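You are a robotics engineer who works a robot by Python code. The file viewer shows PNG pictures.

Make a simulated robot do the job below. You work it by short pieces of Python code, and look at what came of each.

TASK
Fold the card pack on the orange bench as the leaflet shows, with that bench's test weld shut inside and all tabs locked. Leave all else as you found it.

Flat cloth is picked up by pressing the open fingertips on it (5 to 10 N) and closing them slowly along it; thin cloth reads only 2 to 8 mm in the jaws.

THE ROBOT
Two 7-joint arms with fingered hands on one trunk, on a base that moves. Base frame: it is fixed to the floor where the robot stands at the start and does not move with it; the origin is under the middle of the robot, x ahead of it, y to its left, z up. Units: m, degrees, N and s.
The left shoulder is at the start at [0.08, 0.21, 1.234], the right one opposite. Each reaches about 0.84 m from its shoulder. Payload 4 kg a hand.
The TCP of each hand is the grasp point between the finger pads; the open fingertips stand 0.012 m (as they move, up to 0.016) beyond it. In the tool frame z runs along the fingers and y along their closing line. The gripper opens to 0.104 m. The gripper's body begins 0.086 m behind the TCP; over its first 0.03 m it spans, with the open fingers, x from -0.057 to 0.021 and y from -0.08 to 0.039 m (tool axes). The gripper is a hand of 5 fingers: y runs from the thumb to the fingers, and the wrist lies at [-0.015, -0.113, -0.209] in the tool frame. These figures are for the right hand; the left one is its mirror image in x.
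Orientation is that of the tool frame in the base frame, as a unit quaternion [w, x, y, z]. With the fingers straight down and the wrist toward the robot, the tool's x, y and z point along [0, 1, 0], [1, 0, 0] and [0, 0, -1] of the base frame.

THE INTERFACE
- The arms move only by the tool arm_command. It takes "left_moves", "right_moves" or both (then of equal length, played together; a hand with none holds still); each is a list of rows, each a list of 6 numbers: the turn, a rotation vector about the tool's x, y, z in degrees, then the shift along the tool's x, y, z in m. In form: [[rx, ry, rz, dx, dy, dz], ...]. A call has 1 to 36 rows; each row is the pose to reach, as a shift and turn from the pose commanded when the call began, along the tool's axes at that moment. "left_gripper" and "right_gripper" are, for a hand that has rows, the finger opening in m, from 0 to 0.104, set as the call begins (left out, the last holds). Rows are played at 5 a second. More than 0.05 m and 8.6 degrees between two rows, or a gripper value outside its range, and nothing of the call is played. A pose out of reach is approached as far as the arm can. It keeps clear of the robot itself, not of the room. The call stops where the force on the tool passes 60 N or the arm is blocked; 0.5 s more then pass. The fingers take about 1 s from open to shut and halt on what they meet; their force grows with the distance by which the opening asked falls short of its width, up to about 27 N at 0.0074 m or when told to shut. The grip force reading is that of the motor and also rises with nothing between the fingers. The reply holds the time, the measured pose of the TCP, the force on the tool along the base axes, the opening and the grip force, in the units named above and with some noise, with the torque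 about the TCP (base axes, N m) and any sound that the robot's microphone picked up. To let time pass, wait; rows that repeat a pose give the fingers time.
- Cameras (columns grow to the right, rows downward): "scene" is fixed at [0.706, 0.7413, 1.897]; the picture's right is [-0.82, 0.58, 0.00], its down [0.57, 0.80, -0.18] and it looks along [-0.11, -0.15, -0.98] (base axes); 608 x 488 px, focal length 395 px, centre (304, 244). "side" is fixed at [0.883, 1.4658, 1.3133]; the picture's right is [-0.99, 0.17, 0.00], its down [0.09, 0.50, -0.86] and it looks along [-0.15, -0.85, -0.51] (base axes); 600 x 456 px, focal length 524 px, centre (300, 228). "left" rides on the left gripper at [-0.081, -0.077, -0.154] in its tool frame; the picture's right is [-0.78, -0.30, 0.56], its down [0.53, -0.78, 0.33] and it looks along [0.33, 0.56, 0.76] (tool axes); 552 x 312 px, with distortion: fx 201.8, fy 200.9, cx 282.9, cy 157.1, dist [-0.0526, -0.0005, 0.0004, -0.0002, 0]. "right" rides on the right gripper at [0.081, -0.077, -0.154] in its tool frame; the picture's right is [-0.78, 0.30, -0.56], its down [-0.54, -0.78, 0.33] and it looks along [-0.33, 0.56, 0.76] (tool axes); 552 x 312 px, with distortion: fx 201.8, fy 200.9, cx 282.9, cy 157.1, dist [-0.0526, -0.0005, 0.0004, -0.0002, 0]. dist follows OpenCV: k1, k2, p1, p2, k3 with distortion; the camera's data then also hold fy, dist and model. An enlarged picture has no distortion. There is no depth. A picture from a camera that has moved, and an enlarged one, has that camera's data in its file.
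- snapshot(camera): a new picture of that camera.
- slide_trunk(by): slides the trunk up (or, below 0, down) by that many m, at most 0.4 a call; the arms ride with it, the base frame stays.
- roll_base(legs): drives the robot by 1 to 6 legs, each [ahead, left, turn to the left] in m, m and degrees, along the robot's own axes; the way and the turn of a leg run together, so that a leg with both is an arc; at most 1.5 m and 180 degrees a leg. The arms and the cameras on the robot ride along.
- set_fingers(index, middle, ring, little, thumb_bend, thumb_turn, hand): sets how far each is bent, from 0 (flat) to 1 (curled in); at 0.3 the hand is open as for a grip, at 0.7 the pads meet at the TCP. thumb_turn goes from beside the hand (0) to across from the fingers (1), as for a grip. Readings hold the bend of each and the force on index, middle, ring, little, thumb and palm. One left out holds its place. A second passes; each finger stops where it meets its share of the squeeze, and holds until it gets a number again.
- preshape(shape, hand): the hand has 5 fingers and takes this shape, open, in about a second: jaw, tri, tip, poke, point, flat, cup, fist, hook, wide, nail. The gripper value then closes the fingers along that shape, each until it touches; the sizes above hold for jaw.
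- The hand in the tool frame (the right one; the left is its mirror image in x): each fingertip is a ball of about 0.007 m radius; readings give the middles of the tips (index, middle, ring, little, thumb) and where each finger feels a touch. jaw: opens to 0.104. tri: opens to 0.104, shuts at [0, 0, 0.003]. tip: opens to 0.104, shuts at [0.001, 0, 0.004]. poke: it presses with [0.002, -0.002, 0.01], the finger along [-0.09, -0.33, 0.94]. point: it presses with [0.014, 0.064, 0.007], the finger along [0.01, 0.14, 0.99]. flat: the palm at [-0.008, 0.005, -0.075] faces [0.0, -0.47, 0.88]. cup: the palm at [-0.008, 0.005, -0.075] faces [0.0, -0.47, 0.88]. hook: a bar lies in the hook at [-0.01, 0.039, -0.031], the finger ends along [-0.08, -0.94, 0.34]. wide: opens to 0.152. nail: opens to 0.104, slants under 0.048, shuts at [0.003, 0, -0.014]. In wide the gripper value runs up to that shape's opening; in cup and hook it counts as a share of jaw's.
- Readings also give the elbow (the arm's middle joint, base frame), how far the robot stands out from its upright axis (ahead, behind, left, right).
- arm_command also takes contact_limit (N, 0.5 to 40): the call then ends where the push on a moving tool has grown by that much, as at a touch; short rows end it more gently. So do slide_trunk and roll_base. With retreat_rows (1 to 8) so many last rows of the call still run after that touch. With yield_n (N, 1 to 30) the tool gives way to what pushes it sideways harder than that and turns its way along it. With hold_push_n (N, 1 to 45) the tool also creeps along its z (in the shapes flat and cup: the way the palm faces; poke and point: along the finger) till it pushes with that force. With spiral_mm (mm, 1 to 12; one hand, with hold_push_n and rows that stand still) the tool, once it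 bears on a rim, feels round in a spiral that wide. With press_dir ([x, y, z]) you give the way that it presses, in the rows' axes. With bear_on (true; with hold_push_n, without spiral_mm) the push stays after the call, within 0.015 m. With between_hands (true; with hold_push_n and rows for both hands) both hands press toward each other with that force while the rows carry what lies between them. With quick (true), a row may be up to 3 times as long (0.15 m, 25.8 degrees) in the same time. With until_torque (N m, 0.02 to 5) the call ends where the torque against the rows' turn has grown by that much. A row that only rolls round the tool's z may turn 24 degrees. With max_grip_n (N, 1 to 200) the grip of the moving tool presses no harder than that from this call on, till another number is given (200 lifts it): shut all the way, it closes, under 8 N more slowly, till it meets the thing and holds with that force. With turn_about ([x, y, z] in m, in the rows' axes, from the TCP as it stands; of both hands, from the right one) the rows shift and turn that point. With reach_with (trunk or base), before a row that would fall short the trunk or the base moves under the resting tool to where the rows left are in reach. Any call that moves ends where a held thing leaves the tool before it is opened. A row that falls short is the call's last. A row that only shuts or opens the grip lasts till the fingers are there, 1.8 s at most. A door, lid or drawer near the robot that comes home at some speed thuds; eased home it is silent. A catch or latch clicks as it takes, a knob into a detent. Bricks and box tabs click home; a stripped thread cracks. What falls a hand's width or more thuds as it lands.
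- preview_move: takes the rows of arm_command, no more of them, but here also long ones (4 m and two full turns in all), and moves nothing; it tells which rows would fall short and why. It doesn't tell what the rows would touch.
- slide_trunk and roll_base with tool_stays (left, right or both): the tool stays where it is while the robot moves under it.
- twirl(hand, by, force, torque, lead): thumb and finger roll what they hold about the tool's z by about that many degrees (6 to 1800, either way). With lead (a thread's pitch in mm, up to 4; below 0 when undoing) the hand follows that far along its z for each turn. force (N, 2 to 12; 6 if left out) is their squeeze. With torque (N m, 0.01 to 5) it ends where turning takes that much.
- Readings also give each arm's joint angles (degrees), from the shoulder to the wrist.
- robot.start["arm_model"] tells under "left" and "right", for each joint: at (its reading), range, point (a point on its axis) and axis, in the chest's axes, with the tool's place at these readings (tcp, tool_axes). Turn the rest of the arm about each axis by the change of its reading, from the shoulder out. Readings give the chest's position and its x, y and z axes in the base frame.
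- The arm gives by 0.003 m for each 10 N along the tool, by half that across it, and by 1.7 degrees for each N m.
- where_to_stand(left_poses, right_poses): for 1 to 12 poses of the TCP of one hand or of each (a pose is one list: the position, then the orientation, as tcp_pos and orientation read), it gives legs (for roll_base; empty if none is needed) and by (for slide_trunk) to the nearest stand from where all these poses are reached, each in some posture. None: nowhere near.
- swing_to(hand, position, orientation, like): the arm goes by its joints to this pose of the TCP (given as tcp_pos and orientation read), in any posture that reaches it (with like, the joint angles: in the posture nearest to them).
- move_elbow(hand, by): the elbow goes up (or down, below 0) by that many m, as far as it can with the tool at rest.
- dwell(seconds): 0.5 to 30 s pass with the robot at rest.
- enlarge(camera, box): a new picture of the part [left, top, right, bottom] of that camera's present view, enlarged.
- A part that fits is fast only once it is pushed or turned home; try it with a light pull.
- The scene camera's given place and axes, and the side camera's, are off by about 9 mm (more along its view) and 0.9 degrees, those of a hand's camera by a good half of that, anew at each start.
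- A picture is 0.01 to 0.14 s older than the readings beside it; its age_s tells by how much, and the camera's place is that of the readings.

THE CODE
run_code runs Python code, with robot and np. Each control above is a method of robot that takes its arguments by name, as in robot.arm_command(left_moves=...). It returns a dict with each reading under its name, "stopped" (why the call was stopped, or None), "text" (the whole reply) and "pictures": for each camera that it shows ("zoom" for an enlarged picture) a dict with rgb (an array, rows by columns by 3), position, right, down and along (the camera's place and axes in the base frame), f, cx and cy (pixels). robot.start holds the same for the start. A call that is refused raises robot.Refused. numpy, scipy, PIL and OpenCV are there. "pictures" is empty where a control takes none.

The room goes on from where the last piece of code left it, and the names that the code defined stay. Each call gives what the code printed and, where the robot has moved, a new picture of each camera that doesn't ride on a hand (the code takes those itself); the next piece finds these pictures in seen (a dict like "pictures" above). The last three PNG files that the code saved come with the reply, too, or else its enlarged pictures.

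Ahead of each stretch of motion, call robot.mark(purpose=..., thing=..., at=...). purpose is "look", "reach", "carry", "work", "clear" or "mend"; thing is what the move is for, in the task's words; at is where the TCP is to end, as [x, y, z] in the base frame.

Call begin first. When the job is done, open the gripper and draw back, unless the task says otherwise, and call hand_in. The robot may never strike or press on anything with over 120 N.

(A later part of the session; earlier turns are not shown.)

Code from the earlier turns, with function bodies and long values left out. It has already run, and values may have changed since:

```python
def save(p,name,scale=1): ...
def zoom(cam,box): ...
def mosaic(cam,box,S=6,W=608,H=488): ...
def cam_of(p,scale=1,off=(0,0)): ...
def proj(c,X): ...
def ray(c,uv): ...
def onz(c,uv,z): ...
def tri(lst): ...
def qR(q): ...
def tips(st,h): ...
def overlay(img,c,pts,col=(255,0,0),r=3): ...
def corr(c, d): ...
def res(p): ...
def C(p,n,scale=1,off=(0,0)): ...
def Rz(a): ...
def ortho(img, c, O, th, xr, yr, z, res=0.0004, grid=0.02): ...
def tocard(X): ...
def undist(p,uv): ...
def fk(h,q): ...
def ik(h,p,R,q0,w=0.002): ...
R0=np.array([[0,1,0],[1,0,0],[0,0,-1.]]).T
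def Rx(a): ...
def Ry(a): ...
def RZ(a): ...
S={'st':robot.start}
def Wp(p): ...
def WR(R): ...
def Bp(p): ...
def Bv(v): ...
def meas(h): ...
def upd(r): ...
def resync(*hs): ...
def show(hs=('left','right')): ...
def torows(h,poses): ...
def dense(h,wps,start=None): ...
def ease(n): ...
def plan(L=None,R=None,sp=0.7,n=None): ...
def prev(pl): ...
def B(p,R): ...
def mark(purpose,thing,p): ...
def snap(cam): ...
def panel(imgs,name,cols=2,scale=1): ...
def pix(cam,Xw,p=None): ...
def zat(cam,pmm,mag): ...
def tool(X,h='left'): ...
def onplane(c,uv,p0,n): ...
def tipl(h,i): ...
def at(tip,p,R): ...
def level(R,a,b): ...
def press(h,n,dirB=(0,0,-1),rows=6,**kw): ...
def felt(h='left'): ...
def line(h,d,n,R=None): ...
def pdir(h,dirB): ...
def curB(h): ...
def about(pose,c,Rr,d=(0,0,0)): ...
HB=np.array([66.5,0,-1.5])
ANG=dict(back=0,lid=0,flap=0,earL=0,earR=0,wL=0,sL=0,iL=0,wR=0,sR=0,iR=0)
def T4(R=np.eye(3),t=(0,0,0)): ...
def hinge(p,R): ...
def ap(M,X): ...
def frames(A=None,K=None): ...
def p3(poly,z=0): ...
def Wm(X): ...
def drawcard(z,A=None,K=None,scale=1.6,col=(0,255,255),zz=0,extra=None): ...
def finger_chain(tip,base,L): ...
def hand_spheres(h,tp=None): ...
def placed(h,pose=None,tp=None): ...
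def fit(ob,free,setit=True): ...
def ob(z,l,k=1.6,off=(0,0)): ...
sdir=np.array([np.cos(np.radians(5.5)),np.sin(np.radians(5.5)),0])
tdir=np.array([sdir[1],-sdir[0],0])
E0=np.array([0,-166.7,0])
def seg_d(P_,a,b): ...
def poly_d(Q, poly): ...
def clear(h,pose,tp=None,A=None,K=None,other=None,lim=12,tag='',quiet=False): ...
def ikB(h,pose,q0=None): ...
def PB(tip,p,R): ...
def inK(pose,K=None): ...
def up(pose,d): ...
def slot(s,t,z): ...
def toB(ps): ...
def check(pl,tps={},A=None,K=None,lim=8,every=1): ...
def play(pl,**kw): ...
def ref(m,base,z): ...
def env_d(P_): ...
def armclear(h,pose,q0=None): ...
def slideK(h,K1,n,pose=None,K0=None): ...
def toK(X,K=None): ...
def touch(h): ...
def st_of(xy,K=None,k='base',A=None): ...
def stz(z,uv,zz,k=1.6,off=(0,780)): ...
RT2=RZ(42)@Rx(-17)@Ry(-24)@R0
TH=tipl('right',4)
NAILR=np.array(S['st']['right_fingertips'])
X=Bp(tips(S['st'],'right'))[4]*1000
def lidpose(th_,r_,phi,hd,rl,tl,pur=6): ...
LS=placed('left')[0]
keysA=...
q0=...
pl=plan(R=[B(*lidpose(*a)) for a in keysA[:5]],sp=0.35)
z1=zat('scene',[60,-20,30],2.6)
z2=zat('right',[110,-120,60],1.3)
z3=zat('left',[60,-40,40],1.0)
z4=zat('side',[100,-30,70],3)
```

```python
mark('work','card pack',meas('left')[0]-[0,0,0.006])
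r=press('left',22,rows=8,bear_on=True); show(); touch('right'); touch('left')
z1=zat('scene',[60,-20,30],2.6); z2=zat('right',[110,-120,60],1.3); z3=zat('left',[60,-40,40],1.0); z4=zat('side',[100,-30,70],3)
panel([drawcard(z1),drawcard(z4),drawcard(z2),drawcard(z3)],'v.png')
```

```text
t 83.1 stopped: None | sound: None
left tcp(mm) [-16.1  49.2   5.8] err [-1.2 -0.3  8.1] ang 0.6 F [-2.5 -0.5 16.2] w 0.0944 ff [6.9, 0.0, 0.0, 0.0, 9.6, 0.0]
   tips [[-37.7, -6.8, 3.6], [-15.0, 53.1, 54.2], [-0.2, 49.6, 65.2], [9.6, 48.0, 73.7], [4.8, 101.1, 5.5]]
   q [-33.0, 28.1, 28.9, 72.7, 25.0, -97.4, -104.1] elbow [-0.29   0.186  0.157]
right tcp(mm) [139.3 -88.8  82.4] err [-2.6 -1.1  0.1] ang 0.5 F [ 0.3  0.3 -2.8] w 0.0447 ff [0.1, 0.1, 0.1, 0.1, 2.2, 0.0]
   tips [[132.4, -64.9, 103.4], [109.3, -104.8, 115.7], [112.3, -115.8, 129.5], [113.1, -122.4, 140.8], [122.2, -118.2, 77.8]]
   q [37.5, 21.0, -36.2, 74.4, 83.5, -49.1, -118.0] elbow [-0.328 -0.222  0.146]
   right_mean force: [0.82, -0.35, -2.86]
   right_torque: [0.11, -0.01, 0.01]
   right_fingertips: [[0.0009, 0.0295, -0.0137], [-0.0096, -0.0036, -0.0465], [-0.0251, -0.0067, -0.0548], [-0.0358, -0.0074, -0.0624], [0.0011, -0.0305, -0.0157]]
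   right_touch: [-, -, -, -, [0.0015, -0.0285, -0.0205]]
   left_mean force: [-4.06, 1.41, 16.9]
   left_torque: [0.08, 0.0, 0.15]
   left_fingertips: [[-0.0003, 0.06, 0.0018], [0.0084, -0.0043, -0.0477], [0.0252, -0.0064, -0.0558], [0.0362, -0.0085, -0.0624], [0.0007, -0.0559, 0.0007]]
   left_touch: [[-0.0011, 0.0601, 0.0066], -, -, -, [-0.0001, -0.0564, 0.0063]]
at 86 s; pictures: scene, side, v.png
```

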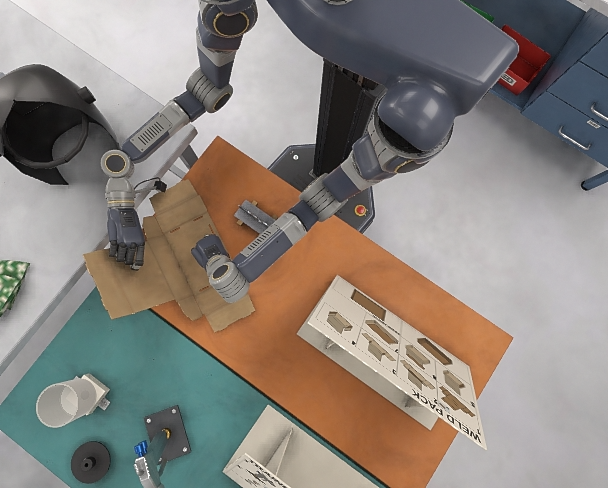

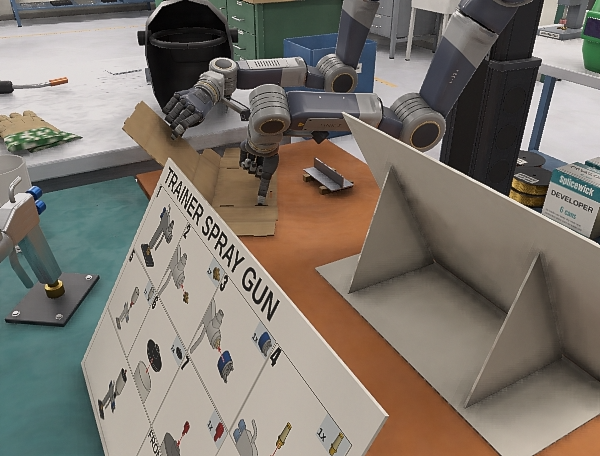

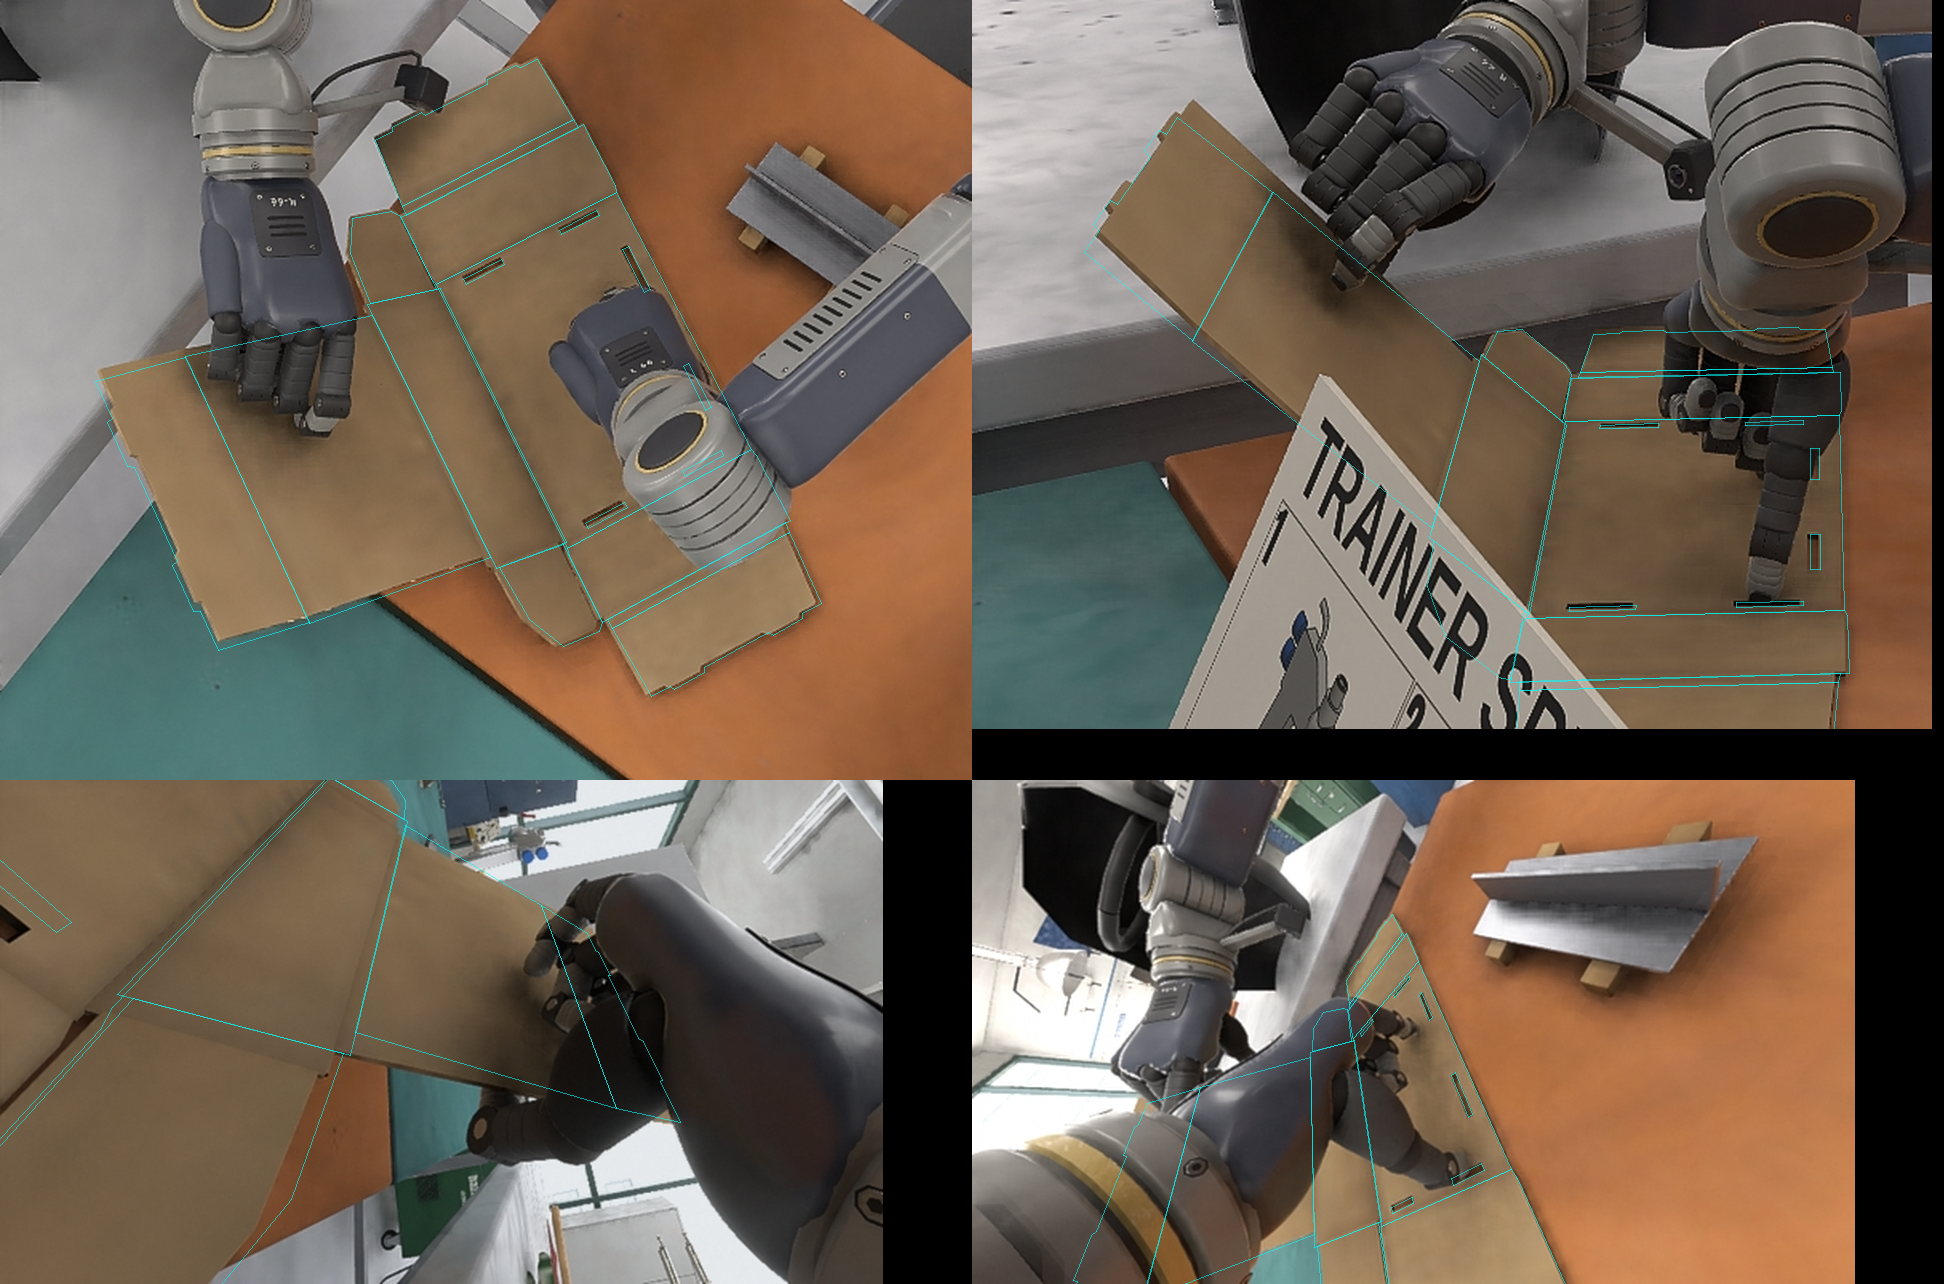

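```python
keysB=[(70,120,53,90,0,31,8.5),(90,120,70,95,0,33,8.5),(99,120,78,97,0,34,8.5)]
pl=plan(R=[B(*lidpose(*a)) for a in keysB],sp=0.45); prev(pl)
mark('work','card pack back wall',pl['right'][-1][0])
r=play(pl); show(); touch('right')
ANG.update(back=97,lid=5)
z4a=zat('side',[60,-20,110],2.8); z1a=zat('scene',[40,-20,80],2.6); ia=[drawcard(z1a),drawcard(z4a)]
pl=plan(R=[B(*lidpose(82,120,66,96,0,34,7))],n=4); r=play(pl); show(['right']); touch('right')
ANG.update(back=88,lid=0)
z4=zat('side',[60,-20,110],2.8); z1=zat('scene',[40,-20,80],2.6)
panel(ia+[drawcard(z1),drawcard(z4)],'v.png')
```

```text
every row is in reach
right fingertips at the last pose, as now bent (base frame): [[0.844, 0.41, 0.924], [0.833, 0.366, 0.941], [0.831, 0.361, 0.958], [0.828, 0.358, 0.97], [0.871, 0.357, 0.923]]
t 91.5 stopped: None | sound: None
left tcp(mm) [-15.2  48.8   4. ] err [-0.3 -0.7  6.3] ang 0.8 F [ 0.6  0.6 21.7] w 0.0935 ff [9.3, 0.0, 0.0, 0.1, 12.1, 0.1]
   tips [[-38.1, -7.8, 2.9], [-14.2, 52.7, 52.4], [0.5, 49.1, 63.5], [10.2, 47.5, 72.0], [4.4, 101.1, 3.4]]
   q [-32.8, 28.2, 28.8, 72.2, 25.0, -97.0, -104.6] elbow [-0.293  0.186  0.157]
right tcp(mm) [ 36.1 -48.8 117.3] err [-1.4 -0.4  0.9] ang 0.5 F [ 1.3 -1.5  0.6] w 0.0449 ff [0.1, 0.0, 0.1, 0.0, 1.5, 0.0]
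   tips [[15.9, -23.5, 120.2], [-4.6, -63.1, 137.4], [-8.1, -67.5, 154.3], [-12.6, -69.6, 166.5], [28.4, -82.2, 119.2]]
   q [50.2, -2.6, -38.0, 97.5, 74.8, -65.9, -160.1] elbow [-0.421 -0.142  0.131]
   right_torque: [0.0, 0.02, 0.04]
   right_fingertips: [[0.0009, 0.0295, -0.0137], [-0.0096, -0.0036, -0.0465], [-0.0251, -0.0067, -0.0548], [-0.0358, -0.0074, -0.0624], [0.0011, -0.0305, -0.0157]]
   right_touch: [-, -, -, -, [0.0041, -0.0272, -0.02]]
t 94.4 stopped: None | sound: None
right tcp(mm) [ 68.2 -62.8 117.4] err [-2.  -0.7  1.5] ang 0.5 F [ 1.2  0.  -1.2] w 0.0456 ff [0.0, 0.1, 0.0, 0.0, 1.0, 0.1]
   tips [[49.2, -38.0, 126.2], [31.8, -79.0, 143.4], [31.4, -84.9, 160.3], [29.3, -88.1, 172.8], [60.7, -97.1, 117.9]]
   q [47.1, 9.6, -39.2, 90.9, 78.1, -64.5, -143.4] elbow [-0.379 -0.189  0.13 ]
   right_torque: [-0.04, -0.02, 0.03]
   right_fingertips: [[0.0009, 0.0295, -0.0137], [-0.0096, -0.0036, -0.0465], [-0.0251, -0.0067, -0.0548], [-0.0358, -0.0074, -0.0624], [0.0009, -0.0313, -0.0159]]
   right_touch: [-, -, -, -, [0.0031, -0.0276, -0.0199]]
at 96 s; pictures: scene, side, v.png
```

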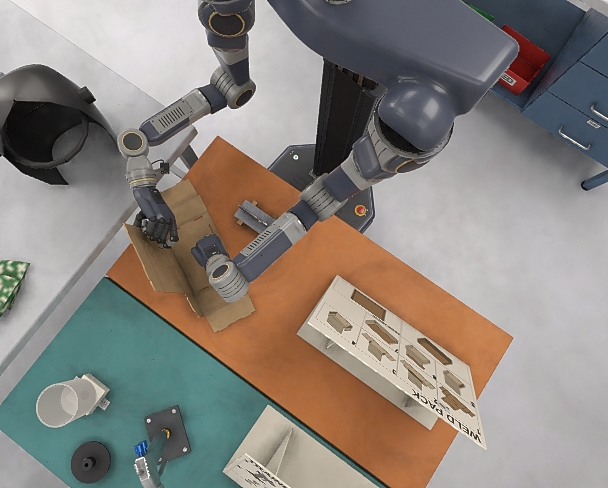

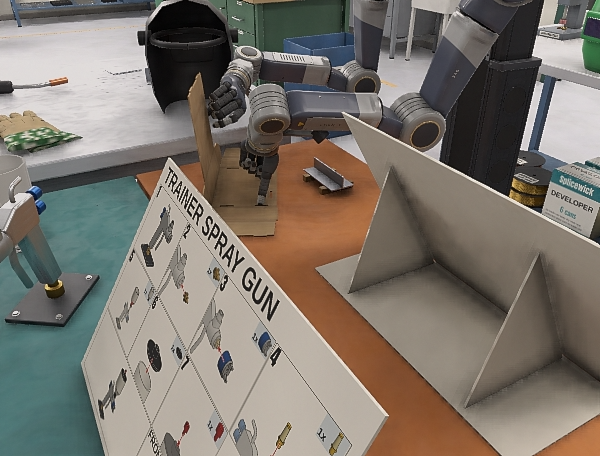

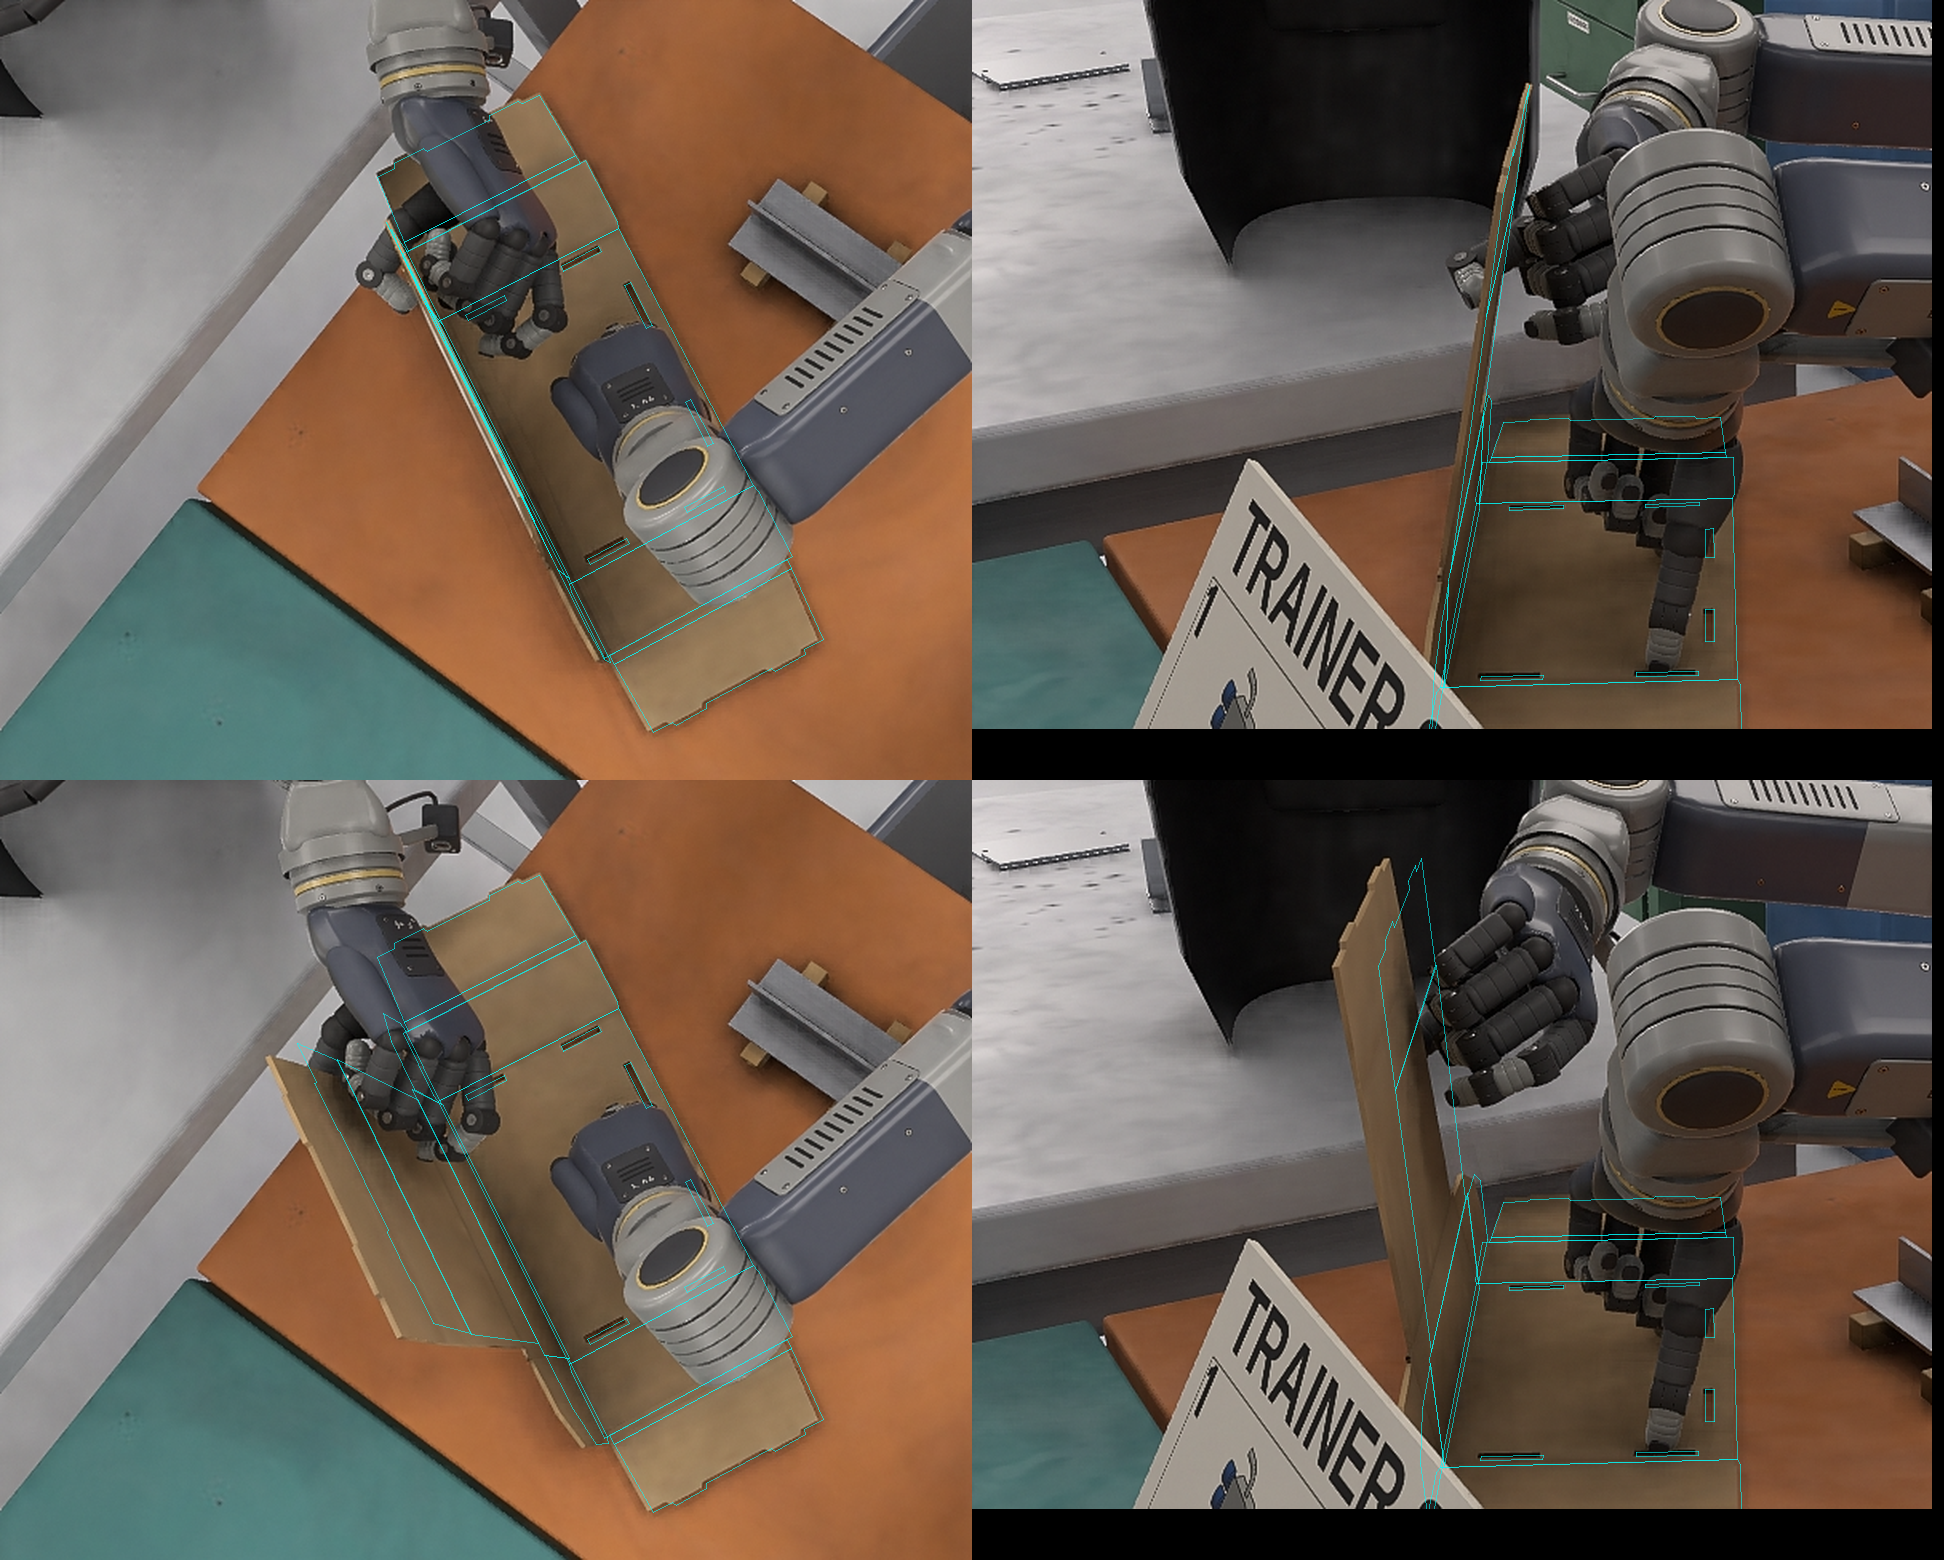

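```python
fit(ob(z4a,[((1529,85),'flap',(291,-84.2)),((1440,578),'back',(119.5,95.5))],off=(972,0))+ob(z1a,[((388,222),'flap',(291,-84.2)),((601,660),'earL',(101.6,157))]),['back','lid'],False)
fit(ob(z4,[((1388,859),'flap',(291,-84.2)),((1339,966),'flap',(291,84.2)),((1410,1360),'back',(119.5,95.5))],off=(972,780))+ob(z1,[((272,1056),'flap',(291,-84.2)),((402,1335),'flap',(291,84.2)),((584,1446),'earL',(101.6,157))],off=(0,780)),['back','lid','flap'])
pl=plan(R=[B(*lidpose(68,120,55,92,0,33,7))],n=4); r=play(pl); show(['right']); touch('right')
z4=zat('side',[60,-20,110],2.8); z1=zat('scene',[40,-20,80],2.6)
panel([drawcard(z1),drawcard(z4)],'v.png')
```

```text
{'back': np.float64(93.1), 'lid': np.float64(10.1)} res [ 0.4  1.2  0.3  1.2 -0.6  0.5  0.2  1. ]
{'back': np.float64(78.7), 'lid': np.float64(7.3), 'flap': np.float64(-1.5)} res [-0.2  1.5  0.5  2.6  0.1  1.2 -0.5  1.5  2.6  2.4  3.   1.6]
t 99.9 stopped: None | sound: None
right tcp(mm) [ 96.1 -72.6 109.7] err [-1.9 -0.3  0.7] ang 0.2 F [ 0.1 -0.2 -0.2] w 0.0455 ff [0.0, 0.0, 0.0, 0.0, 0.5, 0.0]
   tips [[80.0, -48.3, 124.2], [63.5, -90.5, 139.5], [65.6, -98.3, 155.4], [65.3, -102.9, 167.7], [87.0, -106.5, 107.7]]
   q [43.3, 17.4, -38.4, 83.0, 82.4, -61.9, -132.5] elbow [-0.348 -0.217  0.139]
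   right_torque: [-0.01, -0.03, 0.04]
   right_fingertips: [[0.0009, 0.0295, -0.0137], [-0.0096, -0.0036, -0.0465], [-0.0251, -0.0067, -0.0548], [-0.0358, -0.0074, -0.0624], [0.0009, -0.0313, -0.0159]]
   right_touch: [-, -, -, -, [0.003, -0.0272, -0.0204]]
at 102 s; pictures: scene, side, v.png
```

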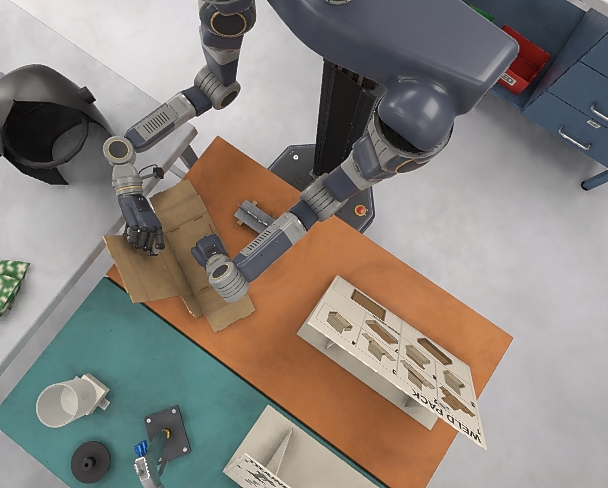

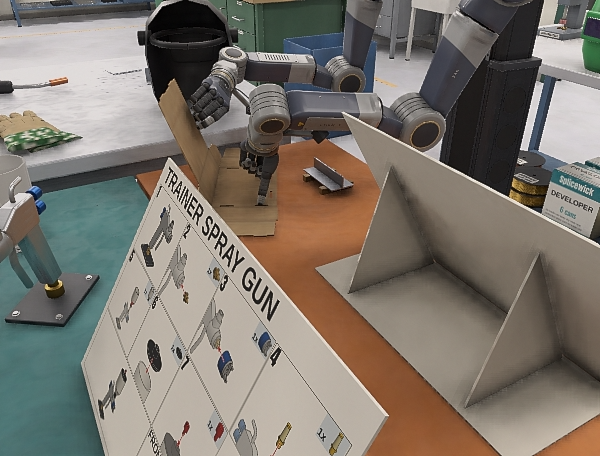

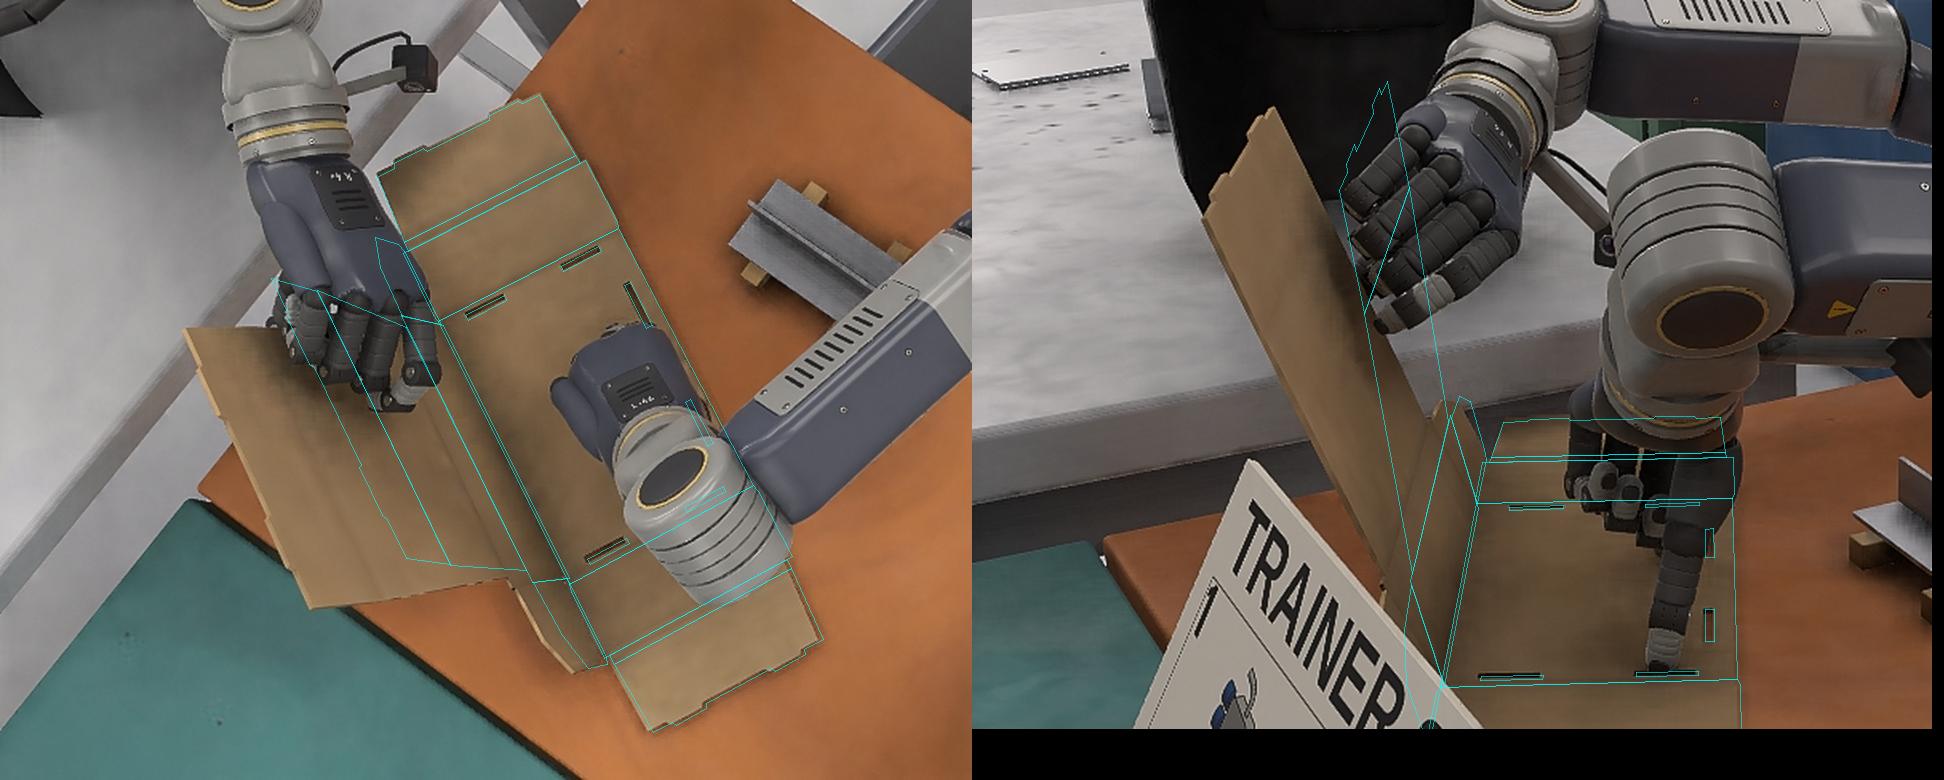

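```python
fit(ob(z4,[((1273,107),'flap',(291,-84.2)),((1206,216),'flap',(291,84.2))],off=(972,0))+ob(z1,[((188,328),'flap',(291,-84.2)),((311,607),'flap',(291,84.2)),((576,671),'earL',(101.6,157))]),['back','lid'])
JAWR=np.array(robot.start['right_fingertips']); JAWLo=np.array(robot.start['left_fingertips'])
TIPL=np.array(S['st']['left_fingertips']); TIPL[0]=[0,0.037,0.0038]; TIPL[4]=[0,-0.038,0.003]
RLw=level(Ry(-12)@RZ(-85)@R0,TIPL[0]*1000,TIPL[4]*1000)
holdW=inK(PB(TIPL[0]*1000,[-22,116,7],RLw))
for a in(60,100,135,142): clear('left',holdW,TIPL,A=dict(back=a,lid=14),lim=20,tag='L %d'%a)
print(armclear('left',holdW))
LS=placed('left',holdW,TIPL)[0]
def pull(back,lid,tl,xf=262,y=-10,off=7.5,hd=0):
    M=frames(dict(back=back,lid=lid,flap=0),dict(x=0,y=0,a=0))['flap']
    return inK(PB(JAWR[1]*1000,ap(M,(xf,y,-2.7-off)),RZ(hd)@Ry(tl)@R0))
q0=None
for a in[(52,0,35,275,-20,16,20),(55,1,35,272,-20,7.5,20),(70,5,28,268,-20,7.5,20),(93,14,10,262,-20,7.5,20),(115,14,-5,262,-20,7.5,20),(133,14,-15,262,-20,7.5,20),(142,14,-20,262,-20,7.5,20)]:
    ps=pull(*a); clear('right',ps,JAWR,A=dict(back=a[0],lid=a[1]),other=LS,lim=12,tag=str(a)); o=armclear('right',ps,q0 if q0 is not None else [20,60,-30,60,20,-80,0]); q0=o[0]; print('    ',o)
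```

```text
{'back': np.float64(67.5), 'lid': np.float64(3.3)} res [-0.1  1.5  1.2  3.7 -0.5  2.1  4.7  2.6  2.3  1.8]
L 60 {'iL:thtip': -0.3, 'wL:f0tip': 0.0, 'bench:thtip': 3.2, 'bench:f0tip': 3.5, 'base:f0tip': 11.4, 'wL:f0': 14.2, 'base:f0': 16.7, 'iL:thumb': 17.3, 'bench:f0': 17.7}
L 100 {'iL:thtip': -0.3, 'wL:f0tip': 0.0, 'bench:thtip': 3.2, 'bench:f0tip': 3.5, 'base:f0tip': 11.4, 'wL:f0': 14.2, 'base:f0': 16.7, 'iL:thumb': 17.3, 'bench:f0': 17.7}
L 135 {'iL:thtip': -0.3, 'wL:f0tip': 0.0, 'bench:thtip': 3.2, 'bench:f0tip': 3.5, 'base:f0tip': 11.4, 'wL:f0': 14.2, 'base:f0': 16.7, 'iL:thumb': 17.3, 'bench:f0': 17.7}
L 142 {'iL:thtip': -0.3, 'wL:f0tip': 0.0, 'bench:thtip': 3.2, 'bench:f0tip': 3.5, 'base:f0tip': 11.4, 'lid:f0': 13.5, 'wL:f0': 14.2, 'base:f0': 16.7, 'iL:thumb': 17.3, 'bench:f0': 17.7}
(array([ -15.,   34.,   31.,   65.,   22., -102., -116.]), np.float64(0.0), array([-250.,  211.,  172.]), array([ 38., 283., 217.]), {})
(52, 0, 35, 275, -20, 16, 20) {'flap:f0': -6.6, 'flap:f0tip': -2.1, 'flap:f1': 7.1, 'flap:f1tip': 7.7, 'flap:f2': 8.8, 'flap:f2tip': 10.4}
     (array([ -2.,  78., -26.,  26.,  26., -99.,  14.]), np.float64(0.0), array([-106., -158.,  351.]), array([176., -84., 426.]), {})
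(55, 1, 35, 272, -20, 7.5, 20) {'flap:f0tip': -7.2, 'flap:f0': -4.5, 'flap:f1tip': -0.4, 'flap:f1': -0.2, 'flap:f2': 1.4, 'flap:f2tip': 3.1, 'flap:f3tip': 7.5}
     (array([  -1.,   75.,  -26.,   35.,   26., -105.,   17.]), np.float64(0.0), array([-111., -165.,  334.]), array([158., -77., 437.]), {})
(70, 5, 28, 268, -20, 7.5, 20) {'flap:f0': -7.6, 'flap:f0tip': -7.3, 'flap:f1tip': -0.3, 'flap:f1': 3.3, 'flap:f2tip': 6.5, 'flap:f2': 6.6, 'flap:f3tip': 11.2}
     (array([   3.,   64.,  -30.,   67.,   27., -115.,   28.]), np.float64(0.0), array([-136., -186.,  282.]), array([ 70., -56., 459.]), {})
(93, 14, 10, 262, -20, 7.5, 20) {'flap:f0tip': -6.5, 'flap:f0': -6.1, 'flap:f1tip': -0.1, 'flap:f1': 7.5, 'flap:f2tip': 7.7}
     (array([  15.,   51.,  -54.,  108.,   26., -115.,   52.]), np.float64(0.0), array([-182., -232.,  232.]), array([-105.,  -20.,  431.]), {})
(115, 14, -5, 262, -20, 7.5, 20) {'flap:f0tip': -5.3, 'flap:f0': -2.5, 'flap:f1tip': -0.1, 'flap:f2tip': 7.2, 'flap:f1': 9.4}
     (array([  22.,   38.,  -82.,  124.,    0., -110.,   65.]), np.float64(0.0), array([-232., -245.,  193.]), array([-228.,    4.,  361.]), {})
(133, 14, -15, 262, -20, 7.5, 20) {'flap:f0tip': -3.7, 'flap:f1tip': -0.1, 'flap:f0': 1.4, 'flap:f2tip': 6.3, 'flap:f1': 11.3}
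     (array([  27.,   37., -113.,  123.,  -19., -107.,   85.]), np.float64(0.0), array([-237., -259.,  195.]), array([-302.,   21.,  284.]), {})
(142, 14, -20, 262, -20, 7.5, 20) {'flap:f0tip': -2.8, 'flap:f1tip': -0.1, 'flap:f0': 3.5, 'flap:f2tip': 5.8}
     (array([  26.,   36., -124.,  118.,  -28., -107.,   95.]), np.float64(0.0), array([-236., -255.,  194.]), array([-331.,   27.,  239.]), {})
at 102 s; pictures: none, as the robot has not moved
```

```python
JAW7=JAWR.copy(); JAW7[:4,1]=[0.042,0.042,0.042,0.044]; JAW7[4,1]=-0.042; JAW7[3,2]=-0.015
def pull(back,lid,tl,xf=262,y=0,off=7.5,hd=0):
    M=frames(dict(back=back,lid=lid,flap=0),dict(x=0,y=0,a=0))['flap']
    return inK(PB(JAW7[1]*1000,ap(M,(xf,y,-2.7-off)),RZ(hd)@Ry(tl)@R0))
keysP=[(53,0,18,280,0,18),(56,1,18,280,0,9),(72,6,12,276,0,7.5),(93,14,4,272,0,7),(115,14,0,270,0,7),(133,14,-3,270,0,7)]
q0=[20,60,-30,60,20,-80,0]
for a in keysP:
    ps=pull(*a); clear('right',ps,JAW7,A=dict(back=a[0],lid=a[1]),other=LS,lim=6,tag=str(a)); o=armclear('right',ps,q0); q0=o[0]; print('    ',o)
# release + transfer
rel=[lidpose(56,120,42,84,6,30,5),lidpose(52,125,36,78,8,28,-12)]
over=up(pull(53,0,18,280,0,18),[-12,0,42])
mid=(np.array([120,-125,185.]),RZ(20)@Ry(-10)@R0)
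pl=plan(R=[B(*p) for p in rel+[mid,over]],sp=0.8)
check(pl,{'right':NAILR},A=dict(back=53,lid=0),lim=15); q0=None
for p in pl['right'][::2]: o=armclear('right',toB(p),q0); q0=o[0]; print(o)
```

```text
(53, 0, 18, 280, 0, 18) {}
     (array([ -3.,  67., -28.,  47.,  14., -95.,  42.]), np.float64(0.0), array([-127., -157.,  296.]), array([125., -37., 409.]), {})
(56, 1, 18, 280, 0, 9) {'flap:f2tip': -0.3, 'flap:f3tip': -0.2, 'flap:f0tip': 0.3, 'flap:f1tip': 0.9, 'flap:f0': 2.4, 'flap:f1': 5.1, 'flap:f2': 5.4}
     (array([ -2.,  65., -28.,  53.,  14., -99.,  43.]), np.float64(0.0), array([-130., -158.,  290.]), array([108., -30., 423.]), {})
(72, 6, 12, 276, 0, 7.5) {'flap:f2tip': -0.6, 'flap:f1tip': -0.5, 'flap:f0tip': -0.5, 'flap:f3tip': 1.2, 'flap:f0': 3.1, 'flap:f2': 5.7}
     (array([  -2.,   57.,  -32.,   77.,    9., -111.,   50.]), np.float64(0.0), array([-151., -160.,  255.]), array([ 20.,   2., 442.]), {})
(93, 14, 4, 272, 0, 7) {'flap:f1tip': -0.9, 'flap:f0tip': -0.5, 'flap:f2tip': 0.6}
     (array([   9.,   65.,  -68.,   99.,   30., -115.,   84.]), np.float64(0.0), array([-135., -222.,  295.]), array([-101.,   48.,  424.]), {})
(115, 14, 0, 270, 0, 7) {'flap:f1tip': -0.8, 'flap:f0tip': -0.1, 'flap:f2tip': 1.8}
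     (array([   6.,   70.,  -86.,  107.,   37., -115.,  109.]), np.float64(0.0), array([-118., -210.,  327.]), array([-182.,   78.,  382.]), {})
(133, 14, -3, 270, 0, 7) {'flap:f1tip': -0.8, 'flap:f0tip': 0.1, 'flap:f2tip': 2.6}
     (array([  -1.,   68.,  -97.,  108.,   35., -115.,  123.]), np.float64(0.0), array([-115., -176.,  323.]), array([-237.,   98.,  332.]), {})
rows 22 [('r lid:thtip', (-4.2, 1)), ('r lid:f0tip', (3.4, 4)), ('r lid:thumb', (5.0, 1)), ('r lid:f1', (7.8, 3)), ('r lid:f2', (9.6, 3)), ('r flap:f0tip', (10.4, 6)), ('r flap:f2', (12.4, 4)), ('r lid:f1tip', (13.6, 3)), ('r band:wrist', (13.9, 5)), ('r lid:f0', (14.4, 4))]
(array([  42.,   18.,  -38.,   81.,   83.,  -59., -131.]), np.float64(0.0), array([-344., -222.,  141.]), array([ -47., -239.,  188.]), {'band': 26})
(array([  40.,   19.,  -37.,   78.,   84.,  -52., -125.]), np.float64(0.0), array([-339., -222.,  142.]), array([ -41., -240.,  178.]), {'band': 30})
(array([  41.,   18.,  -36.,   82.,   75.,  -48., -107.]), np.float64(0.0), array([-345., -218.,  140.]), array([ -50., -240.,  192.]), {'band': 24})
(array([ 38.,  18., -35.,  88.,  58., -48., -79.]), np.float64(0.0), array([-340., -218.,  141.]), array([ -53., -227.,  229.]), {'band': 21})
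(array([ 34.,  22., -33.,  93.,  43., -54., -52.]), np.float64(0.0), array([-321., -223.,  146.]), array([ -49., -214.,  274.]), {'band': 38})
(array([ 30.,  28., -31.,  95.,  33., -64., -30.]), np.float64(0.0), array([-290., -232.,  158.]), array([ -38., -202.,  320.]), {})
(array([ 26.,  36., -29.,  93.,  29., -75., -13.]), np.float64(0.0), array([-255., -238.,  177.]), array([ -21., -192.,  360.]), {})
(array([ 21.,  42., -28.,  90.,  23., -84.,   3.]), np.float64(0.0), array([-223., -236.,  197.]), array([  -2., -170.,  390.]), {})
(array([ 14.,  50., -28.,  83.,  17., -93.,  17.]), np.float64(0.0), array([-186., -221.,  224.]), array([  27., -129.,  416.]), {})
(array([  6.,  59., -27.,  70.,  14., -99.,  30.]), np.float64(0.0), array([-150., -193.,  260.]), array([ 67., -83., 436.]), {})
(array([  -1.,   67.,  -26.,   55.,   13., -101.,   39.]), np.float64(0.0), array([-126., -162.,  297.]), array([105., -44., 449.]), {})
at 102 s; pictures: none, as the robot has not moved
```

```python
keysP=[(53,0,18,280,-35,18),(56,1,18,280,-35,9),(72,6,8,276,-35,8),(93,14,-8,272,-35,7),(115,14,-14,270,-35,7),(133,14,-16,270,-35,7)]
q0=[20,60,-30,60,20,-80,0]
for a in keysP:
    ps=pull(*a); clear('right',ps,JAW7,A=dict(back=a[0],lid=a[1]),other=LS,lim=3,tag=str(a)); o=armclear('right',ps,q0); q0=o[0]; print('    ',o)
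over=up(pull(*keysP[0]),[-6,0,45])
mid=(np.array([120,-122,190.]),RZ(20)@Ry(-10)@R0)
pl=plan(R=[B(*p) for p in rel+[mid,over]],sp=0.8)
cl=curB('left'); n=len(pl['right'])
pL=plan(L=[B(*up(cl,[0,0,24])),B(*up(holdW,[0,0,20])),B(*up(holdW,[0,0,5]))],n=n-7)
mark('clear','card pack lid',pl['right'][6][0])
r=play({'right':pl['right'][:7]})
mark('reach','card pack lid',pl['right'][-1][0])
r=play({'right':pl['right'][7:],'left':pL['left']},left_gripper=0.06); show(); resync()
upd(robot.preshape(shape='jaw',hand='right'))
z4=zat('side',[60,-20,110],2.4); z1=zat('scene',[60,0,80],2.4)
ANG.update(back=53,lid=0,flap=0)
panel([drawcard(z1),drawcard(z4)],'v.png')
```

```text
(53, 0, 18, 280, -35, 18) {}
     (array([  2.,  63., -28.,  54.,  14., -97.,  39.]), np.float64(0.0), array([-136., -179.,  280.]), array([113., -70., 409.]), {})
(56, 1, 18, 280, -35, 9) {'flap:f2tip': -0.3, 'flap:f0tip': 0.3, 'flap:f1tip': 0.9, 'flap:f0': 2.4, 'flap:f3tip': 2.5}
     (array([   2.,   62.,  -28.,   60.,   14., -102.,   40.]), np.float64(0.0), array([-139., -180.,  275.]), array([ 96., -63., 423.]), {})
(72, 6, 8, 276, -35, 8) {'flap:f2tip': -0.4, 'flap:f0tip': -0.1, 'flap:f1tip': 0.0, 'flap:f3tip': 1.6, 'flap:f0': 2.5}
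     (array([   3.,   52.,  -33.,   86.,    6., -111.,   48.]), np.float64(0.0), array([-169., -181.,  234.]), array([ -7., -25., 433.]), {})
(93, 14, -8, 272, -35, 7) {'flap:f1tip': -0.9, 'flap:f0tip': -0.7, 'flap:f2tip': -0.3}
     (array([  -4.,   34.,  -42.,  110.,  -20., -115.,   54.]), np.float64(0.0), array([-239., -161.,  174.]), array([-154.,   30.,  390.]), {})
(115, 14, -14, 270, -35, 7) {'flap:f1tip': -0.8, 'flap:f0tip': -0.4, 'flap:f2tip': 0.9}
     (array([  -8.,   21.,  -55.,  115.,  -37., -115.,   62.]), np.float64(0.0), array([-297., -162.,  146.]), array([-239.,   62.,  339.]), {})
(133, 14, -16, 270, -35, 7) {'flap:f1tip': -0.8, 'flap:f0tip': -0.1, 'flap:f2tip': 1.9}
     (array([ -10.,   10.,  -61.,  113.,  -48., -110.,   70.]), np.float64(0.0), array([-351., -169.,  133.]), array([-288.,   80.,  289.]), {})
t 108.0 stopped: None | sound: None
left tcp(mm) [ 33.1 165.7  11.2] err [-2.   1.6 -4.2] ang 0.2 F [0.3 0.  0.1] w 0.0595 ff [0.0, 0.1, 0.0, 0.0, 0.0, 0.0]
   tips [[24.0, 129.5, 7.7], [32.7, 170.9, 59.5], [47.9, 170.5, 70.8], [57.2, 168.7, 79.6], [43.9, 201.5, 7.3]]
   q [-16.2, 32.7, 32.2, 67.9, 22.4, -103.4, -116.3] elbow [-0.253  0.21   0.169]
right tcp(mm) [151.  -72.8 219.2] err [-1.5 -2.1 -0.5] ang 0.3 F [ 0.2 -0.3  0.9] w 0.0458 ff [0.0, 0.1, 0.1, 0.0, 0.0, 0.0]
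   tips [[181.6, -83.4, 223.1], [157.8, -85.9, 264.5], [151.9, -100.3, 273.2], [149.7, -110.9, 280.6], [128.0, -63.4, 243.9]]
   q [3.4, 66.2, -27.7, 59.4, 15.6, -104.8, 39.3] elbow [-0.126 -0.185  0.291]
at 110 s; pictures: scene, side, v.png
```

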